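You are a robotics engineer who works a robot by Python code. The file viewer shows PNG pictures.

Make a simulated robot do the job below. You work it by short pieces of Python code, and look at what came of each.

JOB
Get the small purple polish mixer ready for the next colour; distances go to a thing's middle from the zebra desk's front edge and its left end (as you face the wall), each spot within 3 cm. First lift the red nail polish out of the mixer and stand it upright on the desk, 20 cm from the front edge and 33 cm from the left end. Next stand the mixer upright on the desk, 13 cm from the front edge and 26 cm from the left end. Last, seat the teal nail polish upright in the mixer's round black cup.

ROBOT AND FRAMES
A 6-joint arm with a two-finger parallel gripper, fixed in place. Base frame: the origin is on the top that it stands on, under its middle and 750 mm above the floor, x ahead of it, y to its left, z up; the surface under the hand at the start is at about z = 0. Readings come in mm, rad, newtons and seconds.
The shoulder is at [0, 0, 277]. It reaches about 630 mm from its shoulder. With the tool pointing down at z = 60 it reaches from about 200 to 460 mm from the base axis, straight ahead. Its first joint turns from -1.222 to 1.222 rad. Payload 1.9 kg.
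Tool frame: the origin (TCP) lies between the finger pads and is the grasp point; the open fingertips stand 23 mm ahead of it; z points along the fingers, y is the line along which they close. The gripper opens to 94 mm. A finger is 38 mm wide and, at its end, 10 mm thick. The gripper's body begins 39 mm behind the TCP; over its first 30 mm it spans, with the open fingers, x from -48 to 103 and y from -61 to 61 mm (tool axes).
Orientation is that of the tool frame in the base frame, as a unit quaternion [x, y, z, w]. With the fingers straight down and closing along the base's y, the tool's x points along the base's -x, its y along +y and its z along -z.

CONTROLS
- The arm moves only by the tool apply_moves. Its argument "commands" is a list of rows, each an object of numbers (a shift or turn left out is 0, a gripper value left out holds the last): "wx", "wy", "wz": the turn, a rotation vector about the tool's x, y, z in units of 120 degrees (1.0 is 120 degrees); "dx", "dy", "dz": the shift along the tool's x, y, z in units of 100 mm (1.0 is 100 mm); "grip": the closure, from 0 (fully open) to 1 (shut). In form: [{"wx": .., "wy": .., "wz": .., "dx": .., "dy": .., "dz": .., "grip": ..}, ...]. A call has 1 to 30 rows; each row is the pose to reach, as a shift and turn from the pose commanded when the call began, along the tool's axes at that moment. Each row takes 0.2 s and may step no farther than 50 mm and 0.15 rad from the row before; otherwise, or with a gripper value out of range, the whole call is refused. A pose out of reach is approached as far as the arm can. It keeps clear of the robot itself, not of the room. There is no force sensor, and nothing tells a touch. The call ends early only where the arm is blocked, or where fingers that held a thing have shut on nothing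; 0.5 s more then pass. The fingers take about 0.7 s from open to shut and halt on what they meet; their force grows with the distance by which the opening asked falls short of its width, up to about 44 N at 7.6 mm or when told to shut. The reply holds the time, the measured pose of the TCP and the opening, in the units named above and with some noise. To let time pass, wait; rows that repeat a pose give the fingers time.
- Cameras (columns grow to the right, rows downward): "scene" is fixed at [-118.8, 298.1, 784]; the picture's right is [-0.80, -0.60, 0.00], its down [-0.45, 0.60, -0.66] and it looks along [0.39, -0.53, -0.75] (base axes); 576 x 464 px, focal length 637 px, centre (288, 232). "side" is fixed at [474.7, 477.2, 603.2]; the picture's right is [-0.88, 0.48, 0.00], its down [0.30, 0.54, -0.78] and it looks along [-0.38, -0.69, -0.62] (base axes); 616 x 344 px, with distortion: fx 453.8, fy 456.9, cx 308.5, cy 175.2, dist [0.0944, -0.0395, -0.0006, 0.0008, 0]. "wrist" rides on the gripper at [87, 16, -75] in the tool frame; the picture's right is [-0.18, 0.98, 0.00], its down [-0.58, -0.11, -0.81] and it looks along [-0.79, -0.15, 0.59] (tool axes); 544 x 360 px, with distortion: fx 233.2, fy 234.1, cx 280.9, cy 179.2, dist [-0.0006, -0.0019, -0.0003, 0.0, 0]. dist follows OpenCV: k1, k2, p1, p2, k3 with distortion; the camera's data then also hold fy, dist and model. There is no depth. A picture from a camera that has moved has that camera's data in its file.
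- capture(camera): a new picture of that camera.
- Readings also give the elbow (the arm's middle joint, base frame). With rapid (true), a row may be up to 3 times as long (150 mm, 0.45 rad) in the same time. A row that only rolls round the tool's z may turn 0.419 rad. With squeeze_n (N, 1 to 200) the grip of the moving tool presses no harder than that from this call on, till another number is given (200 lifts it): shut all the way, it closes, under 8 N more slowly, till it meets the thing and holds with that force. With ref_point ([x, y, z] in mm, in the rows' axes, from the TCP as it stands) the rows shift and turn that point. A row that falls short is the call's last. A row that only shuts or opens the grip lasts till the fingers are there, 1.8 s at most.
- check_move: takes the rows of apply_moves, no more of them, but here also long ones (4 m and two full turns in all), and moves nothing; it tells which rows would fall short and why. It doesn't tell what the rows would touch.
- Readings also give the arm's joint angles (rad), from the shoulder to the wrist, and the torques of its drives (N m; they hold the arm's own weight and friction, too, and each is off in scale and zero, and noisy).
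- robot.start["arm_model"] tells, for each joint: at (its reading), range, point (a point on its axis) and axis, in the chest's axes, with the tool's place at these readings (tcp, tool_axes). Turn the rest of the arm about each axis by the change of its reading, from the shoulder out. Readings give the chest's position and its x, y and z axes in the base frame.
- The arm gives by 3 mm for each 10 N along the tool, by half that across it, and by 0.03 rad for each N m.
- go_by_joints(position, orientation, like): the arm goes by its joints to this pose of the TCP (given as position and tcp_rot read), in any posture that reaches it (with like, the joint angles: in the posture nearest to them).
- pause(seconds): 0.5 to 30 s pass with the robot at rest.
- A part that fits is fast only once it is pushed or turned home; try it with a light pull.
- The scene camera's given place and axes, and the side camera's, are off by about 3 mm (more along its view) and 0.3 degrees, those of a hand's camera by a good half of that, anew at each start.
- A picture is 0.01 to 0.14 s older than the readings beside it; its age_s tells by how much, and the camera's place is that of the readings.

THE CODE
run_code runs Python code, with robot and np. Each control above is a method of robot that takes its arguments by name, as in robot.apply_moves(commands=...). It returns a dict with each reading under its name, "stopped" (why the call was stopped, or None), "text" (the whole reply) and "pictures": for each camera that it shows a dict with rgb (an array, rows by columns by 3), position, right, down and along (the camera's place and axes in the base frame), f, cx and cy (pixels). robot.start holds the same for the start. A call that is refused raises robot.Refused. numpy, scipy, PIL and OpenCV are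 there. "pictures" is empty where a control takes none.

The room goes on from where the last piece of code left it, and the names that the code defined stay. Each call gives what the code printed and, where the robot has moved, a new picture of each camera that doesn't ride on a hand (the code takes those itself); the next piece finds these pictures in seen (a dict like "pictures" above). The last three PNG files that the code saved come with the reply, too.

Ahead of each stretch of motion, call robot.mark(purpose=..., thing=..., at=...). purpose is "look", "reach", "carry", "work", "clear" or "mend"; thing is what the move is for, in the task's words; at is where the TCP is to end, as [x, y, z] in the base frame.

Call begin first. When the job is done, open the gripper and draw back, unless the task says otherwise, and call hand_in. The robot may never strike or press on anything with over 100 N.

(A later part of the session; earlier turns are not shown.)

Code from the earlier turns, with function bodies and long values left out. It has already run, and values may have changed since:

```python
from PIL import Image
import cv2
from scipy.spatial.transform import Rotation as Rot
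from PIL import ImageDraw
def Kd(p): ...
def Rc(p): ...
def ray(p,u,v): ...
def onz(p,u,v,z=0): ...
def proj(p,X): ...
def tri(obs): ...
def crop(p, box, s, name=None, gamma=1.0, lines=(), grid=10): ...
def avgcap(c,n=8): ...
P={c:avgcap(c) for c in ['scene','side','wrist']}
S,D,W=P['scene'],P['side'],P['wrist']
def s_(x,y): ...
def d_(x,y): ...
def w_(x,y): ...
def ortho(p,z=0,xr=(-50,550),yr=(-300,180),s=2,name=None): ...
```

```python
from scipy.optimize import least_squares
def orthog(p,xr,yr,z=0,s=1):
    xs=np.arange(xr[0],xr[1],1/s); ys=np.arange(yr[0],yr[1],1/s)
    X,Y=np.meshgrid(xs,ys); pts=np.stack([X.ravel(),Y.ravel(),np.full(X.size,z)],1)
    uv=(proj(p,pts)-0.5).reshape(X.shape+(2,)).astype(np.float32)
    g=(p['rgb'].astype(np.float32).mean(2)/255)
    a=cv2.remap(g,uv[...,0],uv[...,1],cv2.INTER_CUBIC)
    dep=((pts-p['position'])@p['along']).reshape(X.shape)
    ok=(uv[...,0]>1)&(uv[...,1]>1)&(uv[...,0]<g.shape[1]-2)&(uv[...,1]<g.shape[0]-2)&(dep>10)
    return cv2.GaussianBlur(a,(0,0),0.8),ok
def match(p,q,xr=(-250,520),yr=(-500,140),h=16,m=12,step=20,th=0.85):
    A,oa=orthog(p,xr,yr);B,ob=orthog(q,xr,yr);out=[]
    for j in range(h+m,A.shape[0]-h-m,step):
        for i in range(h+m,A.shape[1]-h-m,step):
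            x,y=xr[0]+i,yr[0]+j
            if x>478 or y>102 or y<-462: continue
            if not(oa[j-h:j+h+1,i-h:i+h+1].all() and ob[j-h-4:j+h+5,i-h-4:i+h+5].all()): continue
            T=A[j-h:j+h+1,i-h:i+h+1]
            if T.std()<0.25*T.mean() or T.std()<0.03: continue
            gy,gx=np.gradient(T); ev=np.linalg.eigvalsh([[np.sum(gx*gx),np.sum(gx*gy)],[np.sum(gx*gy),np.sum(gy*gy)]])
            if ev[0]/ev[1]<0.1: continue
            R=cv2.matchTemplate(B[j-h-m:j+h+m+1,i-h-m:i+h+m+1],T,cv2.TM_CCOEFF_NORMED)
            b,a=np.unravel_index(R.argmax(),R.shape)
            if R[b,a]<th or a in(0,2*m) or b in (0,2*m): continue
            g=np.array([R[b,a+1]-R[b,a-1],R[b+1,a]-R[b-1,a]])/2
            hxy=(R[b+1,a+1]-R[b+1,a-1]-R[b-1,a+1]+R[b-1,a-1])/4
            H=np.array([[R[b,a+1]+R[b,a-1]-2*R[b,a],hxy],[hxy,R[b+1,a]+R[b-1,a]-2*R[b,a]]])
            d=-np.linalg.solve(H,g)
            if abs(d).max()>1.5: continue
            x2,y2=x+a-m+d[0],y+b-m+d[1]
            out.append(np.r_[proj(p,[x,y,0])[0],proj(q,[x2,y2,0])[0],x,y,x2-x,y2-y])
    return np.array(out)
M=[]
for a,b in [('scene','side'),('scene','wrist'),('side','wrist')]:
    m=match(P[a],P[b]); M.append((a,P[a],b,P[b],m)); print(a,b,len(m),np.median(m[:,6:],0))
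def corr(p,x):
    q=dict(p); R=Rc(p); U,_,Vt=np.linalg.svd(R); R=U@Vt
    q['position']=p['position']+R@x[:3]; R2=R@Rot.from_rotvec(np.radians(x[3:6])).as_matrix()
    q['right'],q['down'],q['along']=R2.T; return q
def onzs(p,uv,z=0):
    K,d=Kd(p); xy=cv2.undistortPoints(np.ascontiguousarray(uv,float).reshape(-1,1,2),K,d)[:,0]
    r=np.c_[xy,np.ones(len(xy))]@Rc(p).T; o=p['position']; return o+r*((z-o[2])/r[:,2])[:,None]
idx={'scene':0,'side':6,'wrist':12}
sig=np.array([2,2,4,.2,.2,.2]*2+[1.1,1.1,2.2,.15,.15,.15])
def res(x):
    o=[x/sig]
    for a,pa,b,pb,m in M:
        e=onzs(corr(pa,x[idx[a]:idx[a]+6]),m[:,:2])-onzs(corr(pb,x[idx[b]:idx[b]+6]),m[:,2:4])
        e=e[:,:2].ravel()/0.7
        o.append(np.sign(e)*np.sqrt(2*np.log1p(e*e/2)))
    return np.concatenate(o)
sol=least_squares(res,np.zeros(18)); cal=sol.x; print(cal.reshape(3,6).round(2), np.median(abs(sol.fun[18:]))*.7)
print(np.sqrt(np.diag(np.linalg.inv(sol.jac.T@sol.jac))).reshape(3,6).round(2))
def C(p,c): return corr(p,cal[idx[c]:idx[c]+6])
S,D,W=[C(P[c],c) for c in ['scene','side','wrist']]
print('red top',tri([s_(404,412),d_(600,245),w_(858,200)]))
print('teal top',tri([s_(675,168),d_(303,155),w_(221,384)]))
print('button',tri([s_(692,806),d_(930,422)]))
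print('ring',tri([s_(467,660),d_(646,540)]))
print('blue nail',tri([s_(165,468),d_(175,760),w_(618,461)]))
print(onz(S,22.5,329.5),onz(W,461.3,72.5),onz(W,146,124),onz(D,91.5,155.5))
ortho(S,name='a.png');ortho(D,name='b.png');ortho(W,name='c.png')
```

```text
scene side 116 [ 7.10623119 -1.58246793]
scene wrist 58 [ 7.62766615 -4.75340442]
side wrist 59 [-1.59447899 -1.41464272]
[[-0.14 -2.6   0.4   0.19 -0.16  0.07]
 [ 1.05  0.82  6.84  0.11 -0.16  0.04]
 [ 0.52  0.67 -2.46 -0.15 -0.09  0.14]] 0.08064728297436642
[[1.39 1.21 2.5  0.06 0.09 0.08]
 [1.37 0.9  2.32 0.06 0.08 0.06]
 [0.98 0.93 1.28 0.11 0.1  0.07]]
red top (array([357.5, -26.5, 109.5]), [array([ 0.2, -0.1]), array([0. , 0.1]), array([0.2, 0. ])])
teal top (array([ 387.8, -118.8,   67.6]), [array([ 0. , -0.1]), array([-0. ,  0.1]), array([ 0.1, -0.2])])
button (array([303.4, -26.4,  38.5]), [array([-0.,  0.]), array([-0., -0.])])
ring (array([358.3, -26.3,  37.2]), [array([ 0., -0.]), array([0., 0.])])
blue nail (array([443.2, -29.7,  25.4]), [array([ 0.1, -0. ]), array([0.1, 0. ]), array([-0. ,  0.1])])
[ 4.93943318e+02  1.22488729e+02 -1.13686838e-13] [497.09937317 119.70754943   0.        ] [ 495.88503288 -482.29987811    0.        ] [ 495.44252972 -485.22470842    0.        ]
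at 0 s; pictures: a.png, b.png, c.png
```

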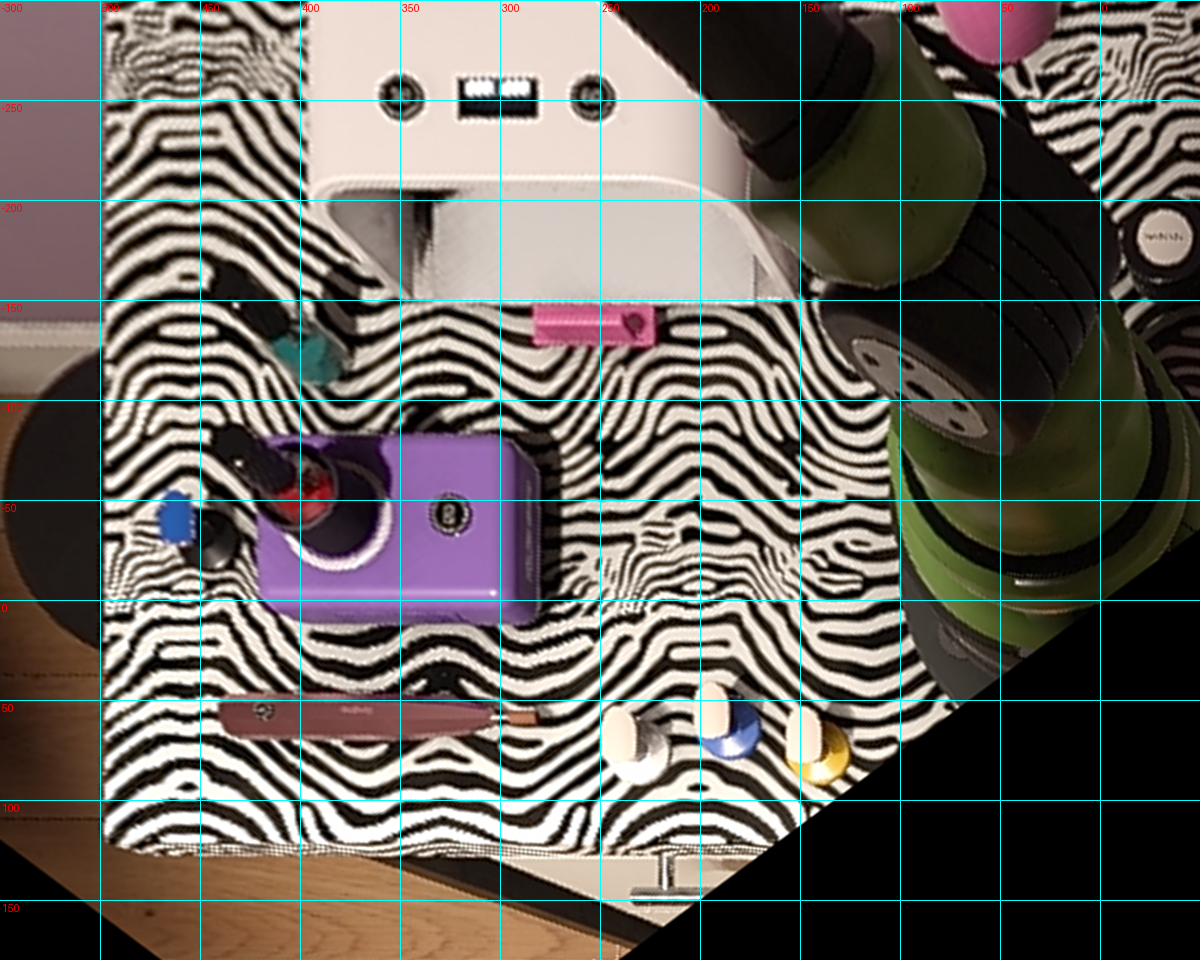

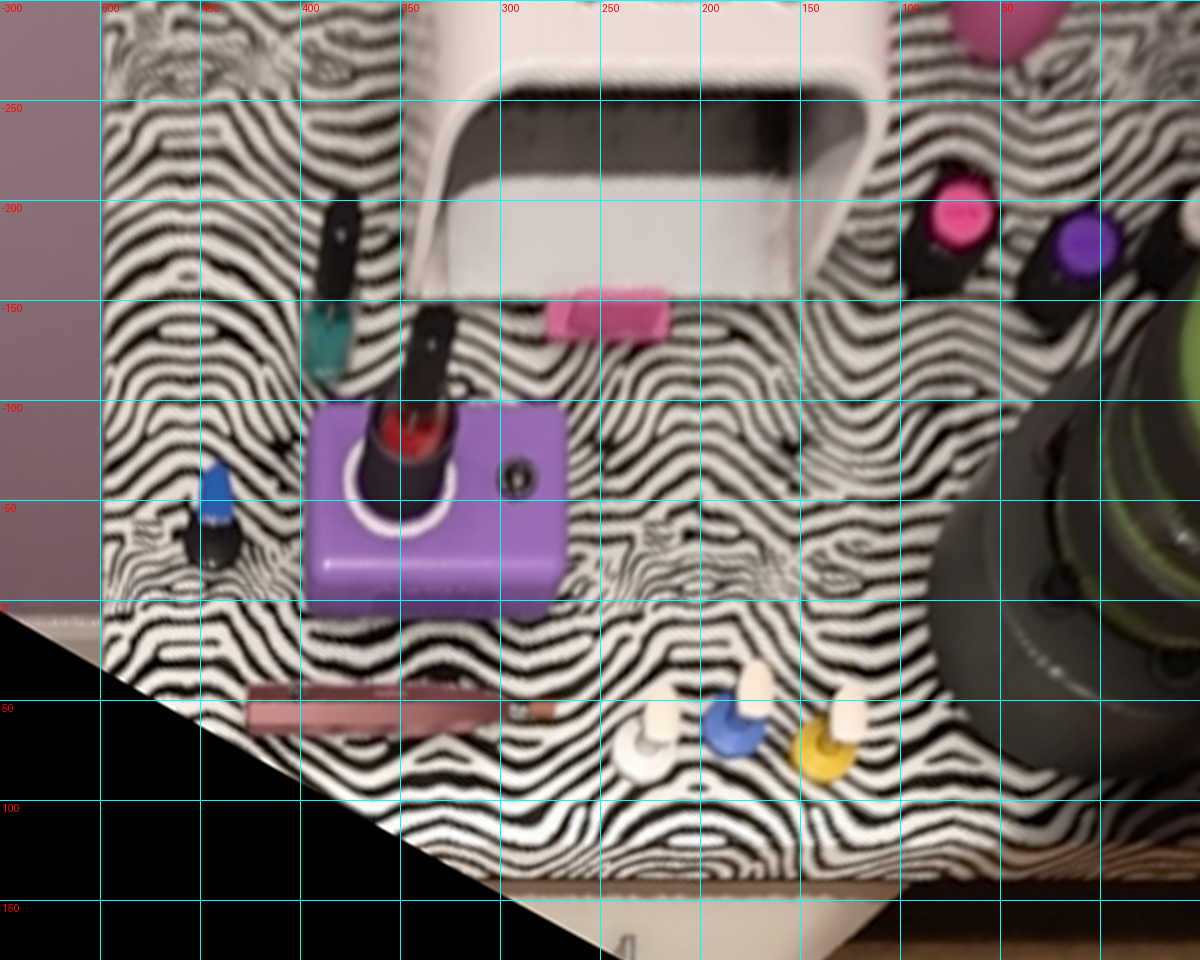

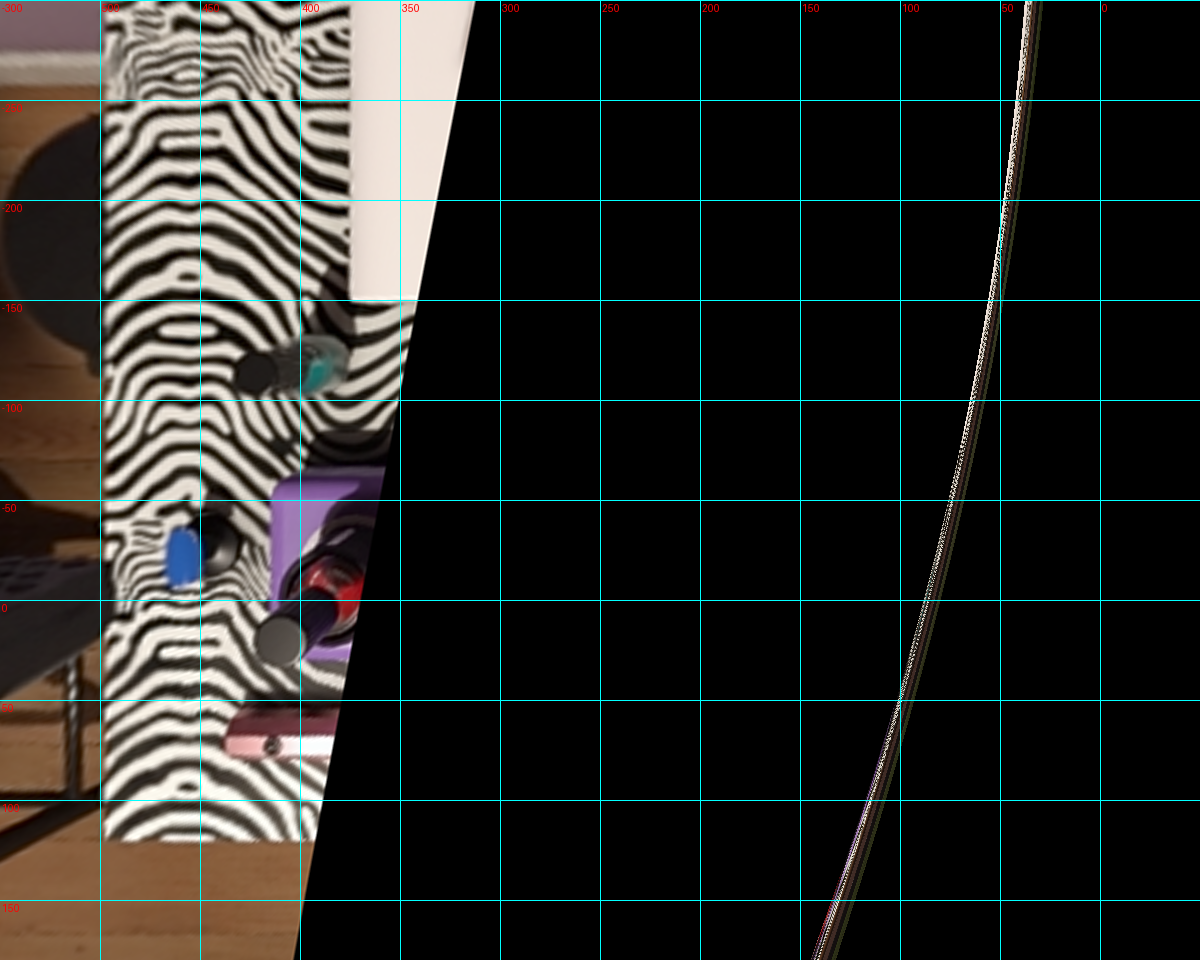

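```python
def circ(c,r,z,n=48):
    t=np.linspace(0,2*np.pi,n); return np.c_[c[0]+r*np.cos(t),c[1]+r*np.sin(t),np.full(n,z)]
def rrect(c,a,b,z,r=8,yaw=0):
    pts=[]
    for k,(sx,sy) in enumerate([(1,1),(-1,1),(-1,-1),(1,-1)]):
        for t in np.linspace(k*np.pi/2,(k+1)*np.pi/2,6): pts.append([sx*(a/2-r)+r*np.cos(t),sy*(b/2-r)+r*np.sin(t),0])
    pts.append(pts[0]); return Rot.from_euler('z',yaw,degrees=True).apply(pts)+[c[0],c[1],z]
mc=(338,-26.4);cup=(358,-26.4);teal=(387.8,-118.8);red=(357.5,-26.5)
L=[(rrect(mc,118,76,z),'lime') for z in (7,30)]+[(circ(cup,26,37),'cyan'),(circ(cup,19.5,66),'cyan'),(circ(cup,17,66),'cyan'),(circ(red,9,109.5),'yellow'),(circ(red,10,82),'yellow'),(circ(teal,9,67.6),'yellow'),(circ(teal,9.5,40),'yellow'),(circ(teal,14,1),'red'),(circ(teal,14,32),'red')]
crop(S,(100,210,240,360),8,'a.png',0.6,L)
crop(D,(150,200,290,310),9,'b.png',0.6,L)
crop(W,(290,0,440,80),10,'c.png',0.6,L)
am=robot.start['arm_model']; chest=np.array(robot.start['chest position'])
def fk(q,all=False):
    R=np.eye(3);t=np.zeros(3);pts=[]
    for i in range(7):
        ax=np.array(am['axis'][i]);pt=np.array(am['point'][i])
        pts.append(R@pt+t+chest)
        if np.linalg.norm(ax)<.5: continue
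        Ri=Rot.from_rotvec(ax/np.linalg.norm(ax)*(q[i]-am['at'][i])).as_matrix()
        t=t+R@(pt-Ri@pt);R=R@Ri
    p=R@np.array(am['tcp'])+t+chest; Rt=R@np.array(am['tool_axes']).T
    return (p,Rt,pts) if all else (p,Rt)
def ik(p,R,q0):
    ii=[0,1,3,4,5,6]
    def f(x):
        q=np.zeros(7);q[ii]=x;pp,RR=fk(q); return np.r_[pp-p,200*Rot.from_matrix(RR@R.T).as_rotvec()]
    s=least_squares(f,np.array(q0)[ii]);q=np.zeros(7);q[ii]=s.x;return q,np.linalg.norm(s.fun)
R0=np.diag([-1.,1,-1])
def ori(yaw=0,lean=0):
    # lean>0: fingers point toward the tool's +x side (toward the base at yaw 0)
    return Rot.from_euler('z',yaw,degrees=True).as_matrix()@R0@Rot.from_euler('y',lean,degrees=True).as_matrix()
q0=robot.start['joint angles']
cur_p=np.array(robot.start['position']);cur_R=Rot.from_quat(robot.start['tcp_rot']).as_matrix()
def row(p,R,g=None):
    d=cur_R.T@(np.array(p)-cur_p)/100; w=Rot.from_matrix(cur_R.T@R).as_rotvec()/np.radians(120)
    r=dict(dx=d[0],dy=d[1],dz=d[2],wx=w[0],wy=w[1],wz=w[2]); r={k:float(v) for k,v in r.items()}
    if g is not None: r['grip']=float(g)
    return r
for yaw in (0,-25,-60,30,60):
  for lean in (0,10,20):
    R=ori(yaw,lean); q,e=ik(np.array([168.5,-80,68]),R,q0)
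    r=robot.check_move(commands=[row([357,-26,150],ori(0,lean)),row([230,-70,140],R),row([168.5,-80,110],R),row([168.5,-80,68],R)])
    print(yaw,lean,q.round(2),round(e,1),r['text'][:400])
```

```text
0 0 [ 0.45  0.8   0.    2.53  0.06 -0.22 -0.39] 0.0 every row is in reach
0 10 [ 0.39  0.81  0.    2.4  -0.67  0.13  0.22] 0.0 every row is in reach
0 20 [ 0.34  0.86  0.    2.26 -0.43  0.43 -0.13] 0.0 every row is in reach
-25 0 [ 0.45  0.8   0.    2.53  0.06 -0.22  0.04] 0.0 would fall short: row 4 (row 4: the arm would meet the robot's body; short by 4.0 mm and 0.0 rad; no clear posture reaches the last pose from here; it does with the tool turned by [-0.244, 0.105, 0.0] rad about the base axes)
-25 10 [ 0.45  0.81  0.    2.39 -0.05  0.13 -0.03] 0.0 every row is in reach
-25 20 [ 0.45  0.86  0.    2.24 -0.12  0.45 -0.12] 0.0 every row is in reach
-60 0 [ 0.45  0.8   0.    2.53  0.06 -0.22  0.66] 0.0 every row is in reach
-60 10 [ 0.53  0.81  0.    2.41  0.86  0.13 -0.41] 0.0 every row is in reach
-60 20 [ 0.58  0.86  0.    2.28  0.35  0.41 -0.09] 0.0 every row is in reach
30 0 [ 0.45  0.8   0.    2.53  0.06 -0.22 -0.92] 0.0 every row is in reach
30 10 [ 0.33  0.81  0.    2.44 -1.6   0.15  0.68] 0.0 every row is in reach
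30 20 [ 0.24  0.85  0.    2.34 -0.95  0.37  0.01] 0.0 every row is in reach
60 0 [ 0.45  0.8   0.    2.53  0.06 -0.22 -1.44] 0.0 every row is in reach
60 10 [ 0.3   0.81  0.    2.51  0.94 -0.26 -2.14] 0.0 every row is in reach
60 20 [ 0.16  0.85  0.    2.46 -1.78  0.38  0.41] 0.0 every row is in reach
at 0 s; pictures: scene, side, a.png, b.png, c.png
```

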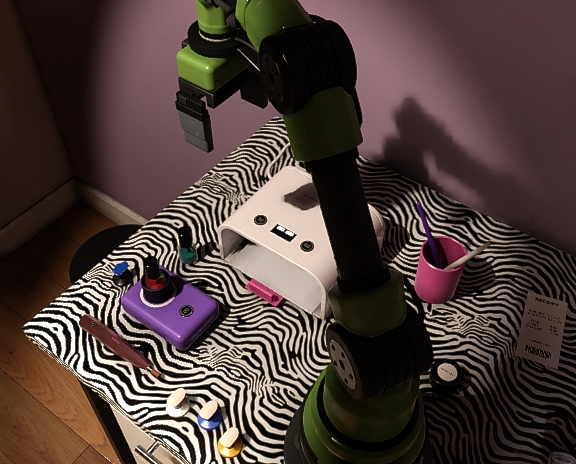

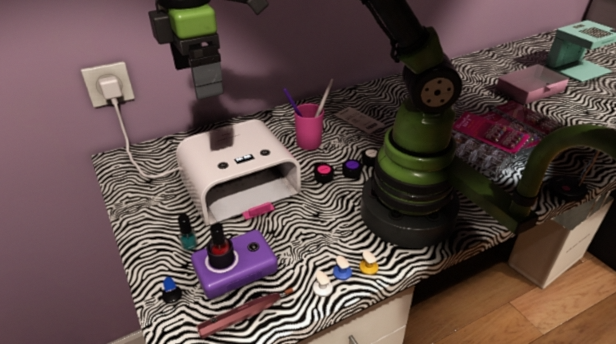

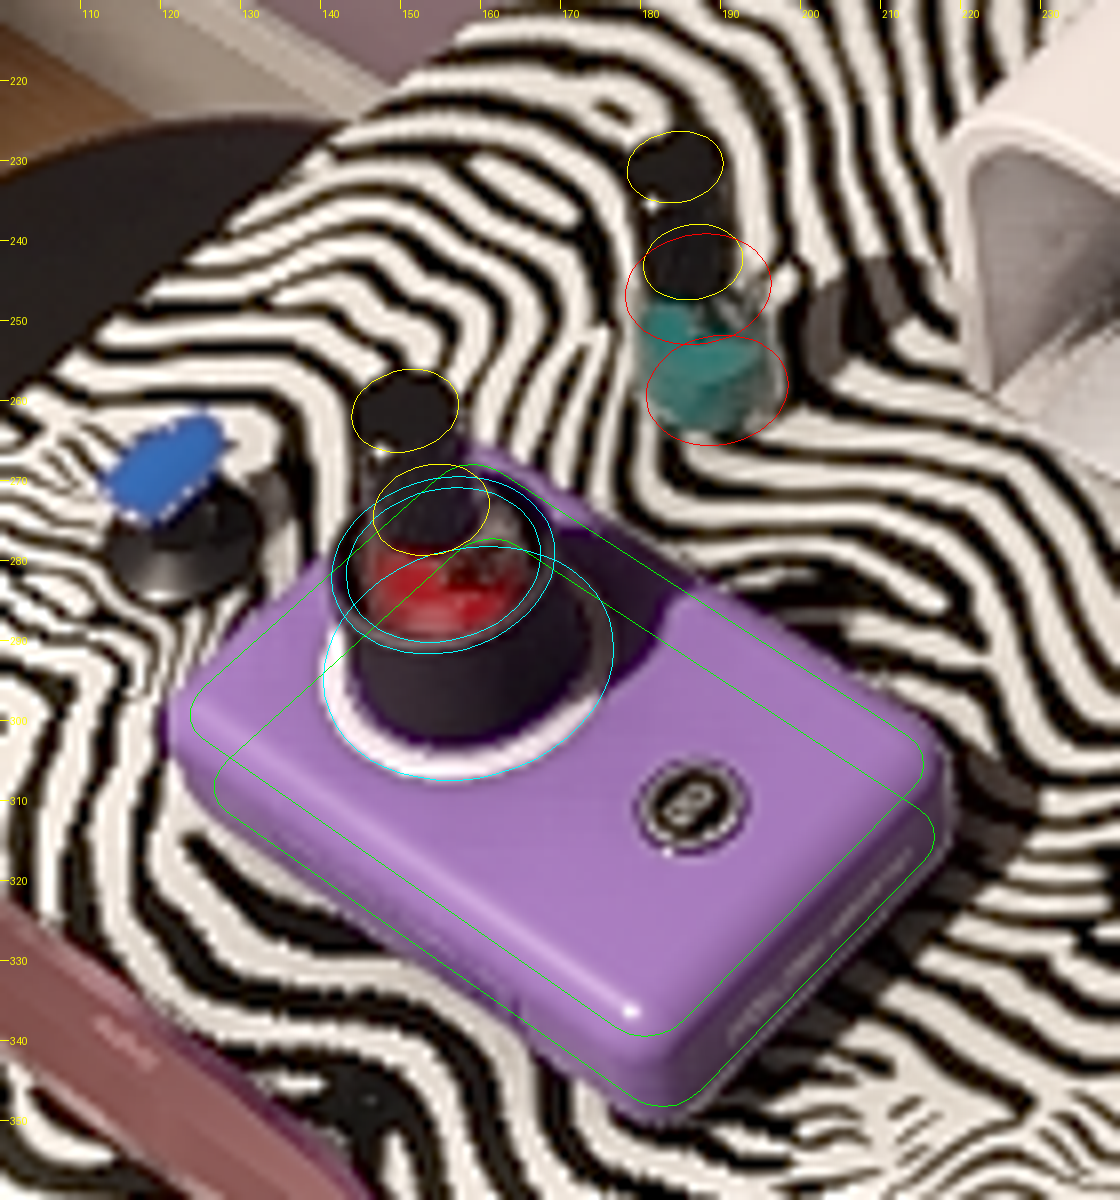

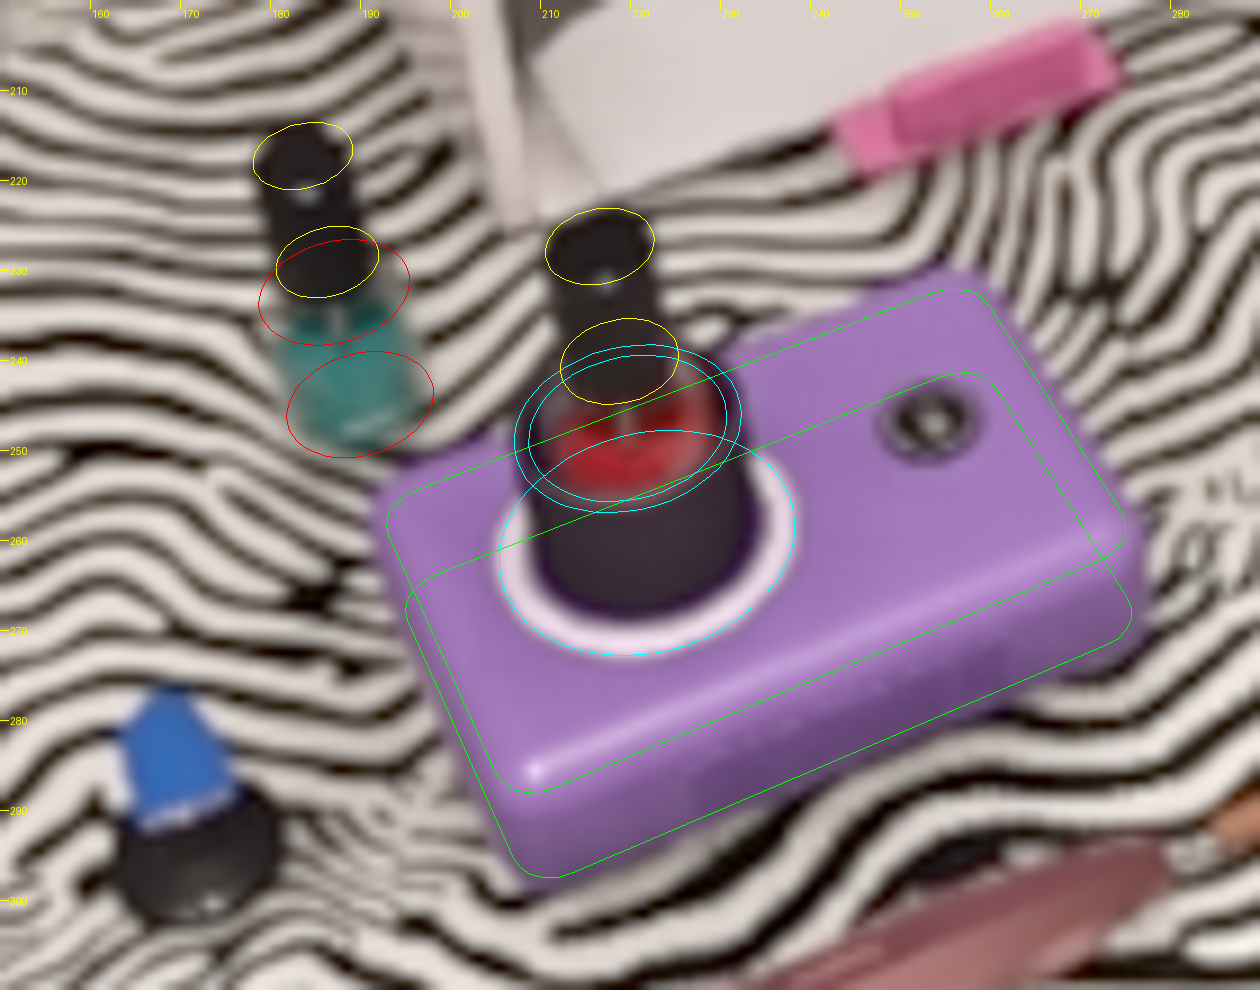

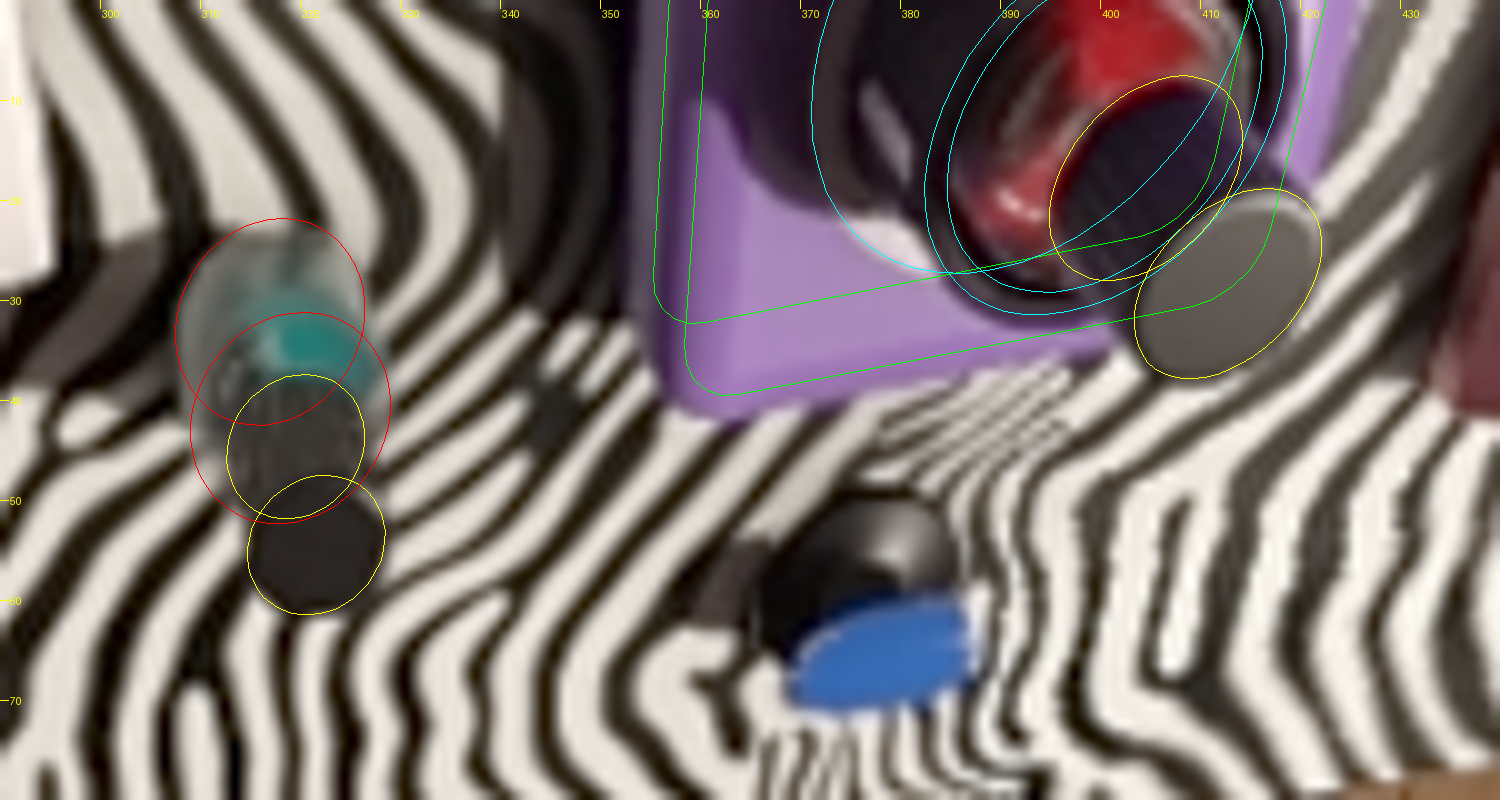

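```python
def boxl(x,y,z,R=np.eye(3),t=np.zeros(3),col='cyan'):
    out=[]
    for zz in z: out.append(np.array([[x[0],y[0],zz],[x[1],y[0],zz],[x[1],y[1],zz],[x[0],y[1],zz],[x[0],y[0],zz]]))
    for xx in x:
        for yy in y: out.append(np.array([[xx,yy,z[0]],[xx,yy,z[1]]]))
    return [(o@R.T+t,col) for o in out]
G=boxl((-19,19),(47,57),(23,-39),cur_R,cur_p,'yellow')+boxl((-48,103),(-61,61),(-39,-69),cur_R,cur_p,'cyan')+[(np.array([cur_p+cur_R@[87,16,-75]]),'red')]
LP=boxl((149,349),(-151,-330),(0,99),col='lime')
crop(D,(130,0,320,240),5,'a.png',0.5,G+LP)
crop(S,(150,0,400,330),4,'b.png',0.5,G+LP)
print(tri([(S,781/3,659/3),(D,668/3,496/3)]))
for yaw,lean in [(0,0),(0,15),(0,20),(5,15)]:
    q=q0;print(yaw,lean)
    for p in [[357,-26,105],[357,-26,150],[260,-55,150],[190,-75,120],[168.5,-80,90],[168.5,-80,64],[338,-26,35],[238.5,-10,50],[238.5,-10,35]]:
        q,e=ik(np.array(p),ori(yaw,lean),q);print('  ',p,q.round(2))
```

```text
(array([ 291.5, -182.8,   98.9]), [array([ 0. , -0.1]), array([0., 0.])])
0 0
   [357, -26, 105] [ 0.08  0.9   0.    1.6  -0.2   0.75 -0.27]
   [357, -26, 150] [ 0.08  0.78  0.    1.58 -0.24  0.91 -0.32]
   [260, -55, 150] [ 0.21  0.54  0.    2.13 -0.14  0.55 -0.35]
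   [190, -75, 120] [ 0.38  0.55  0.    2.47 -0.04  0.15 -0.42]
   [168.5, -80, 90] [ 0.45  0.69  0.    2.55  0.03 -0.11 -0.42]
   [168.5, -80, 64] [ 0.45  0.82  0.    2.53  0.06 -0.24 -0.39]
   [338, -26, 35] [ 0.08  1.07  0.    1.67 -0.12  0.46 -0.2 ]
   [238.5, -10, 50] [ 0.05  0.89  0.    2.26  0.01 -0.01 -0.06]
   [238.5, -10, 35] [ 0.05  0.96  0.    2.23  0.02 -0.06 -0.03]
0 15
   [357, -26, 105] [ 0.07  1.05  0.    1.26 -0.38  1.29 -0.42]
   [357, -26, 150] [ 0.07  0.94  0.    1.25 -0.43  1.44 -0.47]
   [260, -55, 150] [ 0.18  0.65  0.    1.9  -0.33  0.99 -0.4 ]
   [190, -75, 120] [ 0.31  0.63  0.    2.26 -0.32  0.59 -0.31]
   [168.5, -80, 90] [ 0.37  0.73  0.    2.35 -0.39  0.37 -0.16]
   [168.5, -80, 64] [ 0.37  0.85  0.    2.33 -0.49  0.26 -0.01]
   [338, -26, 35] [ 0.07  1.19  0.    1.35 -0.29  1.   -0.32]
   [238.5, -10, 50] [ 0.04  0.95  0.    2.02 -0.15  0.5  -0.14]
   [238.5, -10, 35] [ 0.04  1.01  0.    2.   -0.14  0.46 -0.13]
0 20
   [357, -26, 105] [ 0.07  1.11  0.    1.13 -0.45  1.48 -0.48]
   [357, -26, 150] [ 0.07  1.01  0.    1.12 -0.51  1.62 -0.54]
   [260, -55, 150] [ 0.17  0.7   0.    1.82 -0.38  1.13 -0.43]
   [190, -75, 120] [ 0.3   0.67  0.    2.19 -0.36  0.73 -0.33]
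   [168.5, -80, 90] [ 0.34  0.76  0.    2.28 -0.4   0.51 -0.21]
   [168.5, -80, 64] [ 0.34  0.88  0.    2.26 -0.44  0.41 -0.11]
   [338, -26, 35] [ 0.07  1.25  0.    1.23 -0.35  1.19 -0.38]
   [238.5, -10, 50] [ 0.04  0.98  0.    1.94 -0.19  0.66 -0.18]
   [238.5, -10, 35] [ 0.04  1.04  0.    1.91 -0.18  0.62 -0.17]
5 15
   [357, -26, 105] [ 0.06  1.05  0.    1.27 -0.4   1.28 -0.48]
   [357, -26, 150] [ 0.06  0.94  0.    1.25 -0.45  1.43 -0.54]
   [260, -55, 150] [ 0.17  0.65  0.    1.9  -0.35  0.98 -0.45]
   [190, -75, 120] [ 0.3   0.63  0.    2.27 -0.35  0.58 -0.34]
   [168.5, -80, 90] [ 0.35  0.73  0.    2.36 -0.46  0.36 -0.16]
   [168.5, -80, 64] [ 0.35  0.85  0.    2.33 -0.58  0.26  0.02]
   [338, -26, 35] [ 0.06  1.19  0.    1.36 -0.32  1.   -0.38]
   [238.5, -10, 50] [ 0.03  0.95  0.    2.02 -0.2   0.5  -0.17]
   [238.5, -10, 35] [ 0.03  1.01  0.    2.   -0.19  0.46 -0.15]
at 0 s; pictures: a.png, b.png
```

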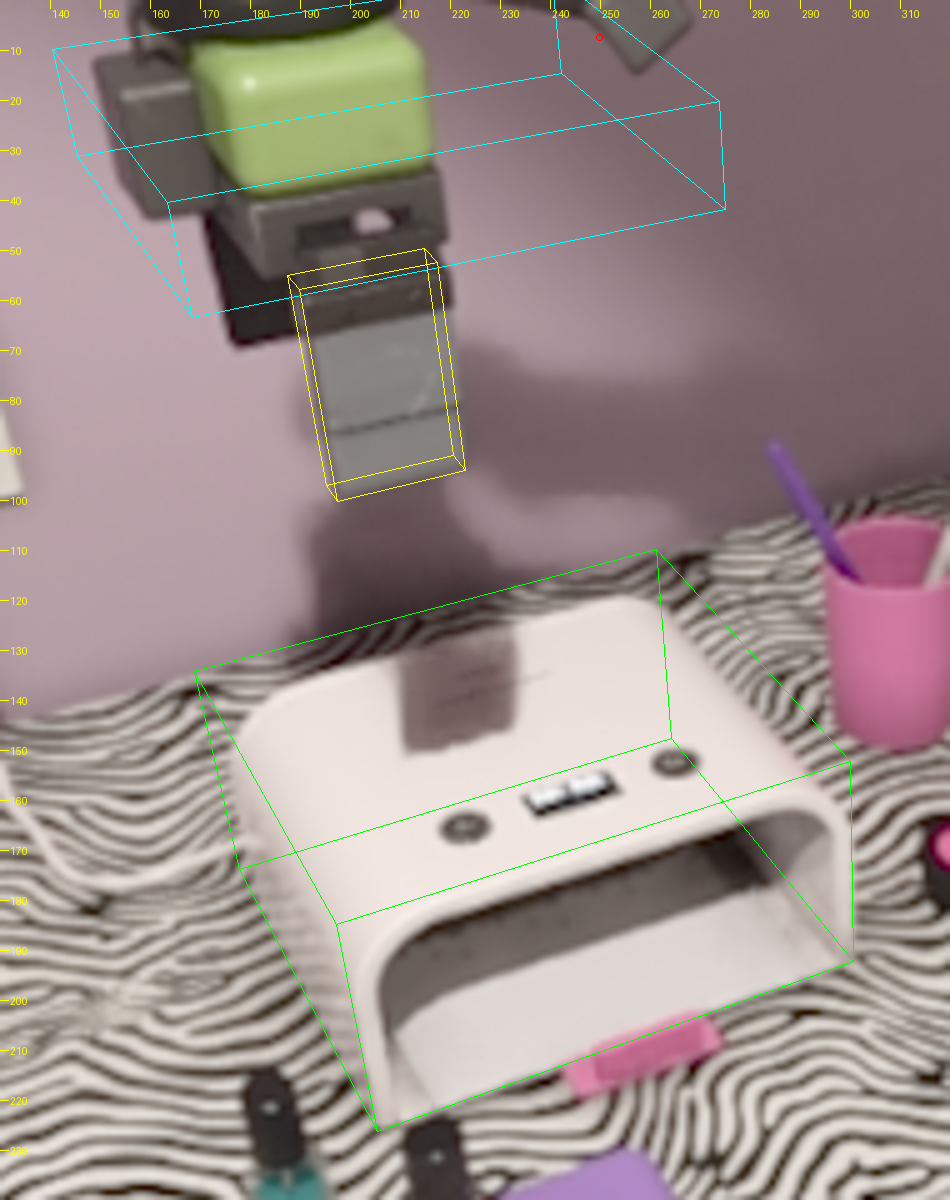

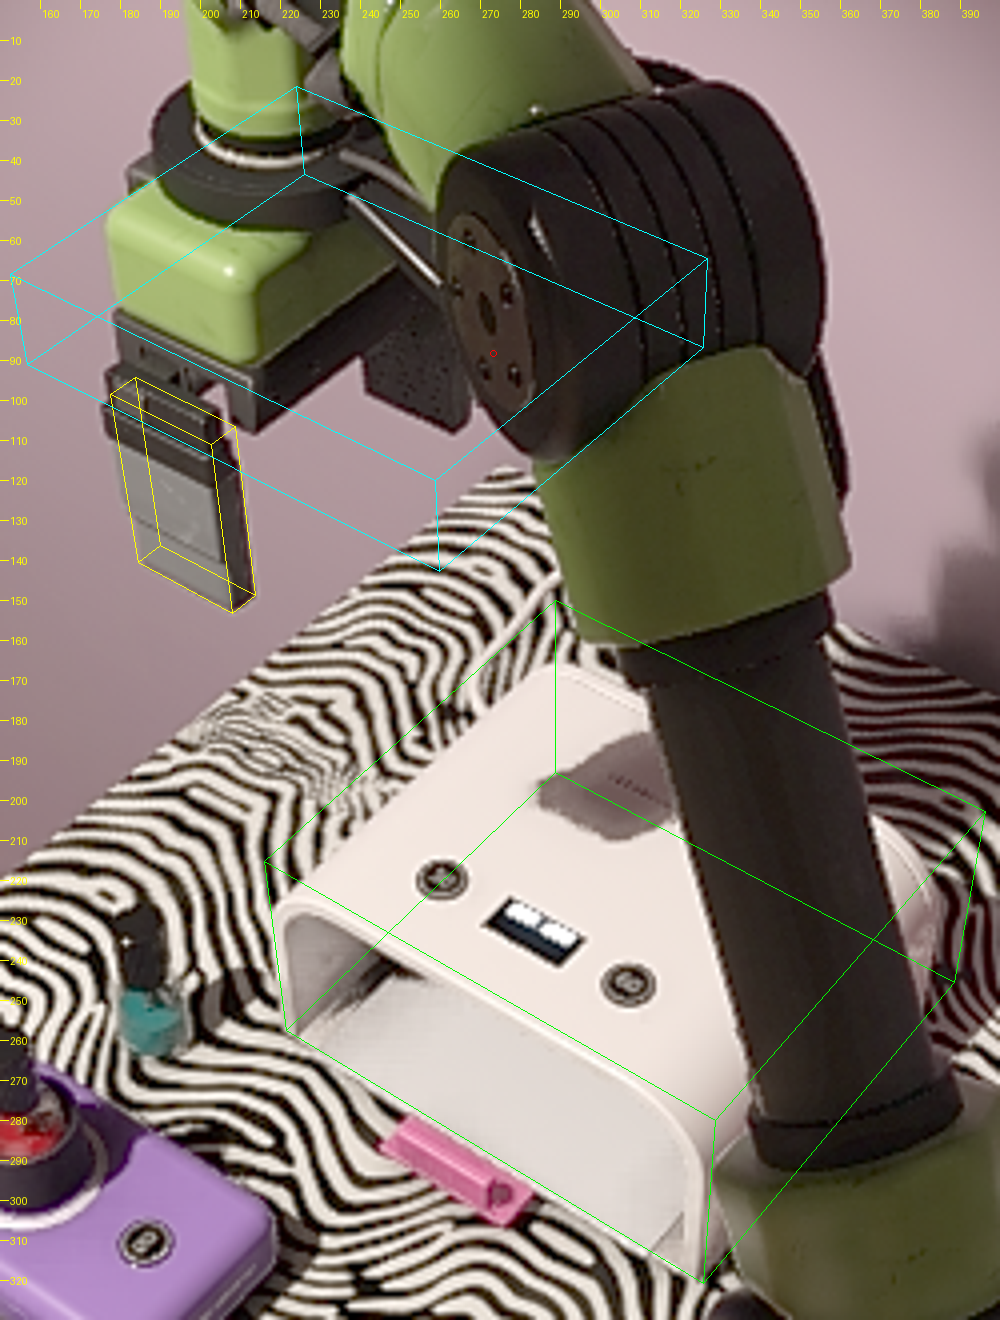

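```python
from scipy.spatial.transform import Slerp
def meas(n=10):
    rs=[robot.capture(camera='wrist') for i in range(n)]
    if 'position' in rs[0]:
        return np.mean([r['position'] for r in rs],0),Rot.from_quat([r['tcp_rot'] for r in rs]).mean().as_matrix(),np.mean([r['gripper_width'] for r in rs])
    return None
m=meas(); print(m)
if m: cur_p,cur_R=m[0],m[1]
cur_g=0.
def path(wps,blend=30):
    pts=[np.array(cur_p,float)]+[np.array(w,float) for w in wps]; out=[pts[0]]
    bl=blend if hasattr(blend,'__len__') else [blend]*len(wps)
    for i in range(1,len(pts)-1):
        a,b,c=pts[i-1:i+2]; la,lc=np.linalg.norm(b-a),np.linalg.norm(c-b)
        ra=min(bl[i-1],la*(0.5 if i>1 else 1)); rc=min(bl[i-1],lc*(0.5 if i<len(pts)-2 else 1))
        A=b+(a-b)/la*ra;Cc=b+(c-b)/lc*rc
        for t in np.linspace(0,1,20): out.append((1-t)**2*A+2*t*(1-t)*b+t*t*Cc)
    out.append(pts[-1]); out=np.array(out)
    s=np.r_[0,np.cumsum(np.linalg.norm(np.diff(out,axis=0),axis=1))]
    return out,s
def plan(wps,R=None,g=None,v=170,acc=300,dec=200,blend=30,rspan=(0,1),gspan=(0,1)):
    out,s=path(wps,blend);Ltot=s[-1]
    ss=np.linspace(0,Ltot,2000); sm=(ss[1:]+ss[:-1])/2
    vv=np.minimum(v,np.minimum(np.sqrt(2*acc*sm),np.sqrt(2*dec*(Ltot-sm))))
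    tt=np.r_[0,np.cumsum(np.diff(ss)/vv)]; n=int(np.ceil(tt[-1]/0.2))
    R=cur_R if R is None else R; sl=Slerp([0,1],Rot.from_matrix([cur_R,R])); rows=[];poses=[]
    for k in range(1,n+1):
        sk=np.interp(k/n*tt[-1],tt,ss); p=np.array([np.interp(sk,s,out[:,j]) for j in range(3)]); f=sk/Ltot
        fr=np.clip((f-rspan[0])/(rspan[1]-rspan[0]),0,1); fg=np.clip((f-gspan[0])/(gspan[1]-gspan[0]),0,1)
        gg=None if g is None else cur_g+(g-cur_g)*fg
        Rk=sl(fr).as_matrix(); rows.append(row(p,Rk,gg));poses.append((p,Rk,gg))
    return rows,poses
def go(wps,R=None,g=None,sq=None,**kw):
    global cur_p,cur_R,cur_g,last
    rows,poses=plan(wps,R,g,**kw)
    ck=robot.check_move(commands=rows)['text']
    if 'every row is in reach' not in ck: print('NOT MOVED',ck); return None
    r=robot.apply_moves(commands=rows,**({} if sq is None else {'squeeze_n':sq})); last=r
    cur_p,cur_R=poses[-1][:2]
    if g is not None: cur_g=g
    print(len(rows),'rows; stopped:',r['stopped'],'cmd',cur_p.round(1),'pos',r['position'],r['tcp_rot'],'w',r['gripper_width'],'q',r['joint angles'],'tq',r['joint torques'])
    return r
def grip(g,sq=None):
    global cur_g,last
    r=robot.apply_moves(commands=[{'grip':float(g)}],**({} if sq is None else {'squeeze_n':sq})); cur_g=g; last=r
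    print('grip; stopped:',r['stopped'],r['position'],'w',r['gripper_width'],'tq',r['joint torques']); return r
robot.mark(purpose='reach',thing='red nail polish',at=[360,-26.5,106])
go([[350,-45,215],[362,-26.5,152]],ori(0,15),0.45,blend=60,rspan=(0,.9))
P1={c:avgcap(c) for c in ['scene','side','wrist']}
W1=C(P1['wrist'],'wrist')
L=[(rrect(mc,124,81,z),'lime') for z in (7,30)]+[(circ(cup,26,37),'cyan'),(circ(cup,19.5,68),'cyan'),(circ(cup,17,68),'cyan'),(circ(red,9,109.5),'yellow'),(circ(red,9.5,82),'yellow'),(circ(teal,9,67.6),'yellow'),(circ(teal,9.5,40),'yellow'),(circ(teal,14,1),'red'),(circ(teal,14,32),'red')]
crop(W1,(0,0,544,360),3,'a.png',0.6,grid=50)
crop(W1,(150,0,400,150),6,'b.png',0.6,L)
```

```text
None
10 rows; stopped: None cmd [362.  -26.5 152. ] pos [361.8, -28.3, 152.2] [0.0, 0.991, -0.001, -0.13] w 52.1 q [0.07, 0.955, 0.0, 1.21, -0.445, 1.47, -0.485] tq [0.14, -9.11, 0.22, -2.59, 0.24, 0.25, 0.17]
at 3 s; pictures: scene, side, a.png, b.png
```

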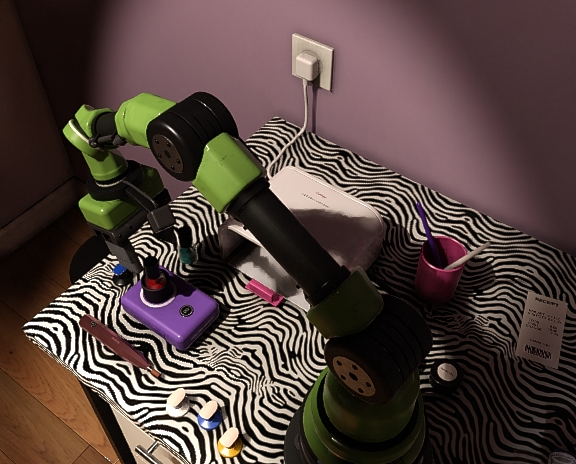

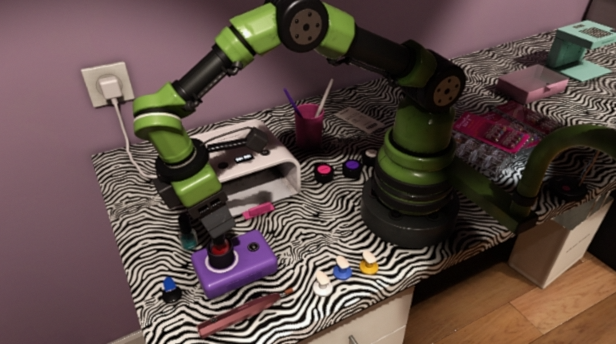

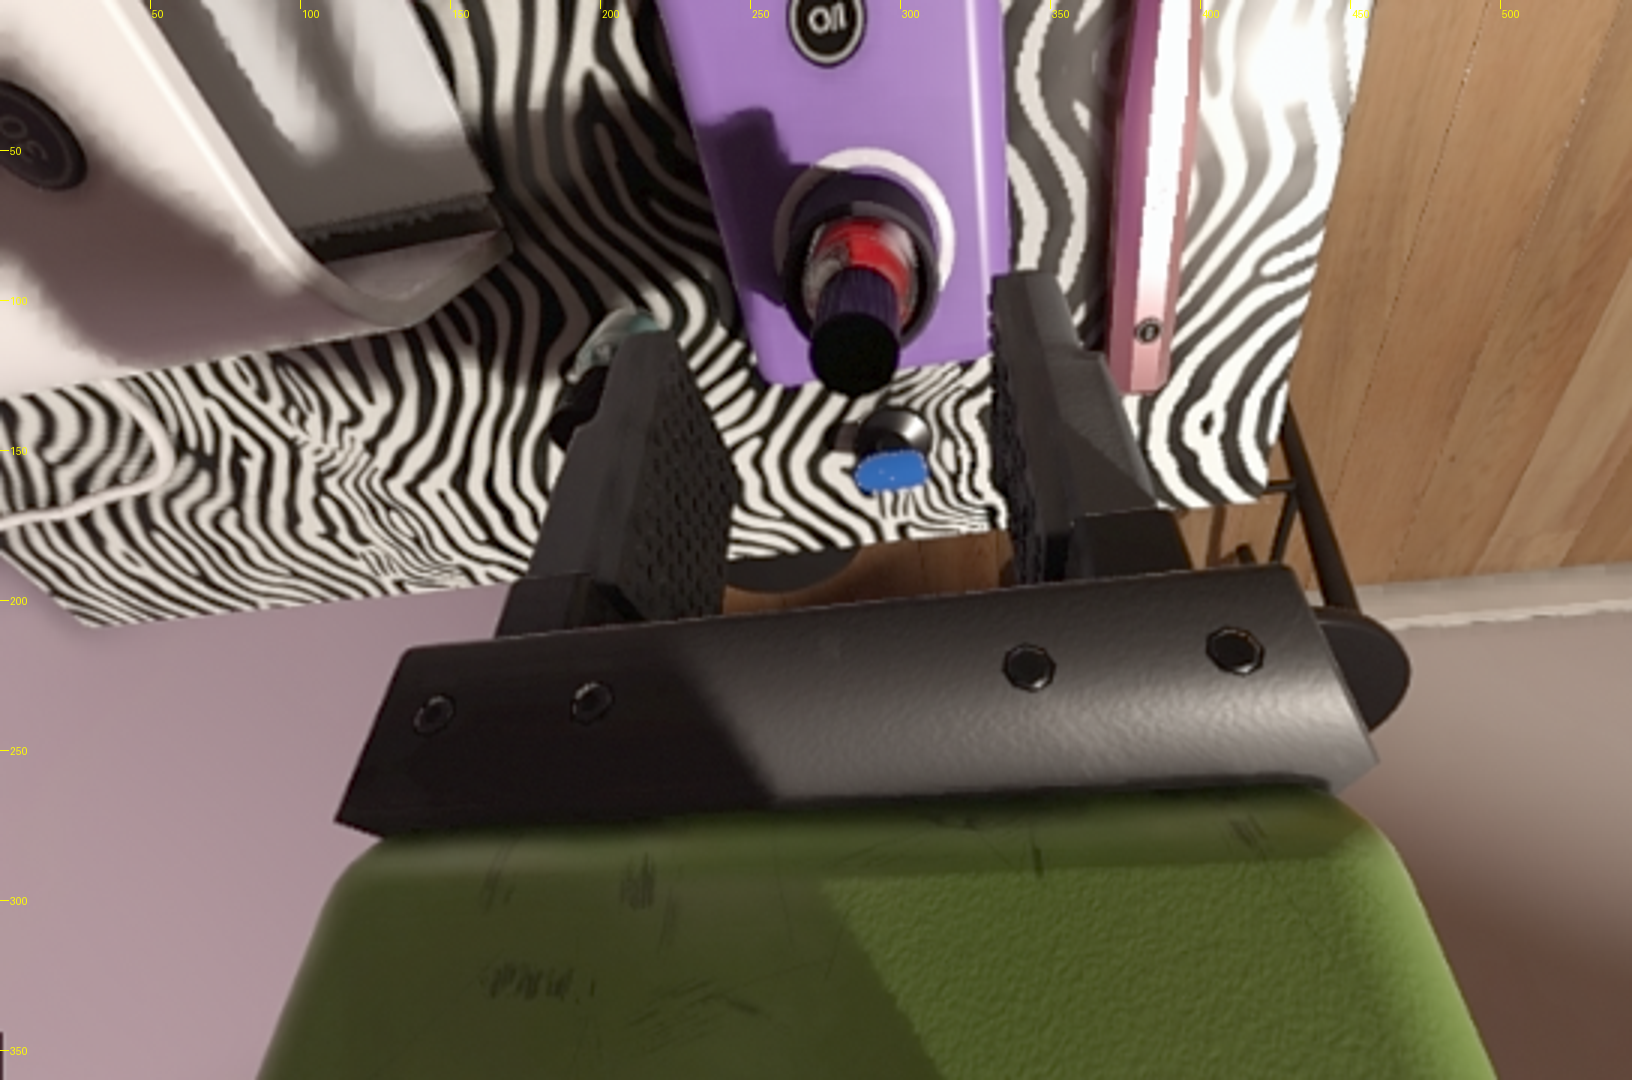

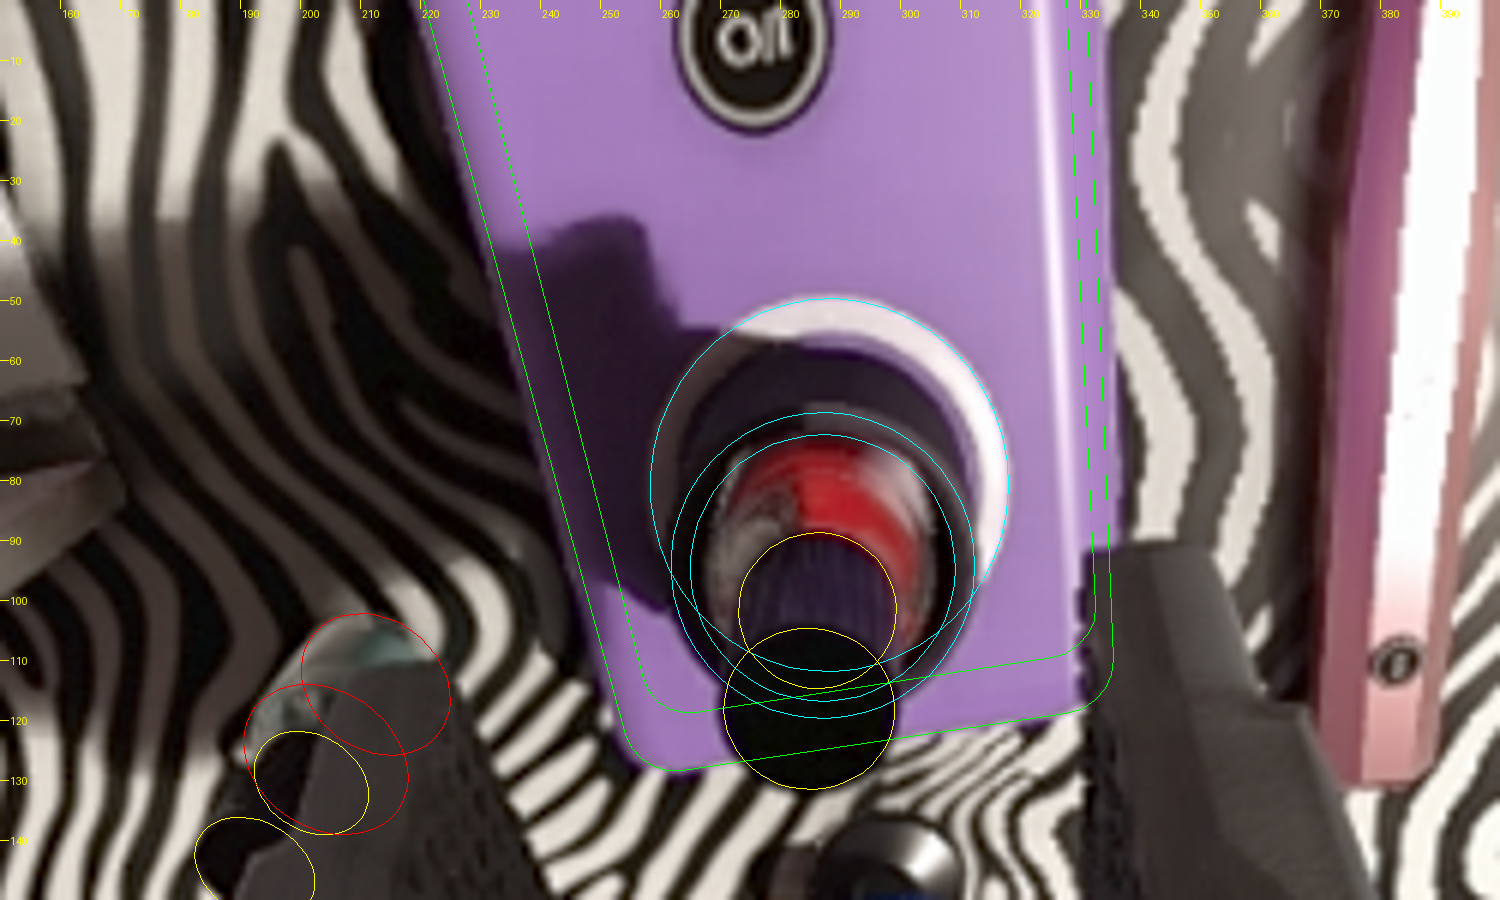

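```python
for a,pa in [('scene',P['scene']),('side',P['side']),('wrist',P['wrist'])]:
    m=match(pa,P1['wrist']); M.append((a,pa,'wrist',P1['wrist'],m)); print(a,len(m))
sol=least_squares(res,cal); cal=sol.x; print(cal.reshape(3,6).round(2), np.median(abs(sol.fun[18:]))*.7)
S,D,W=[C(P[c],c) for c in ['scene','side','wrist']];W1=C(P1['wrist'],'wrist')
print('red top',tri([s_(404,412),d_(600,245),w_(858,200),(W1,150+810/6,707/6)]))
print('teal top',tri([s_(675,168),d_(303,155),w_(221,384)]))
print('button',tri([s_(692,806),d_(930,422),(W1,150+754/6,38/6)]))
print('ring',tri([s_(467,660),d_(646,540)]))
print([robot.capture(camera='wrist')['pictures']['wrist']['position'] for i in range(4)])
print(P['wrist']['position']-R0@[87,16,-75],P1['wrist']['position']-cur_R@[87,16,-75],fk(last['joint angles'])[0])
print((R0.T@Rc(P['wrist'])).round(4),(cur_R.T@Rc(P1['wrist'])).round(4))
tcp=P1['wrist']['position']-cur_R@[87,16,-75]
w=52.1/2
G=boxl((-19,19),(w,w+10),(23,-20),cur_R,tcp,'yellow')+boxl((-19,19),(-w,-w-10),(23,-20),cur_R,tcp,'yellow')
crop(W1,(150,50,400,220),6,'b.png',0.6,G)
crop(C(P1['side'],'side'),(160,170,290,300),8,'a.png',0.5,G)
crop(C(P1['scene'],'scene'),(70,190,220,330),7,'c.png',0.5,G)
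```

```text
scene 46
side 36
wrist 42
[[-0.42 -3.07  2.46  0.15 -0.13  0.03]
 [ 1.21  1.49  9.6   0.15 -0.18  0.02]
 [ 0.75  1.16 -1.56  0.06 -0.1   0.06]] 0.0964108793117109
red top (array([357. , -26.6, 109.4]), [array([-0. , -0.1]), array([-0.1,  0.1]), array([ 0.4, -0.1]), array([-0.6, -0.2])])
teal top (array([ 387.2, -118.9,   67.5]), [array([-0. , -0.1]), array([-0.1,  0. ]), array([ 0. , -0.3])])
button (array([303. , -26.5,  38.6]), [array([-0.2,  0. ]), array([0., 0.]), array([-0.4, -0.2])])
ring (array([357.7, -26.6,  37.1]), [array([-0.,  0.]), array([-0., -0.])])
[array([296.7, -11.5, 245.6]), array([296.7, -11.5, 245.6]), array([296.7, -11.5, 245.6]), array([296.7, -11.5, 245.6])]
[ 316.7 -159.9  304.5] [361.3241185 -27.5       150.6383061] [361.03094751 -27.52750729 151.41617024]
[[-1.859e-01 -5.817e-01 -7.920e-01]
 [ 9.825e-01 -1.095e-01 -1.501e-01]
 [ 5.000e-04 -8.060e-01  5.919e-01]] [[-0.1862 -0.5813 -0.7922]
 [ 0.9825 -0.1092 -0.1508]
 [ 0.001  -0.8064  0.5914]]
at 3 s; pictures: b.png, a.png, c.png
```

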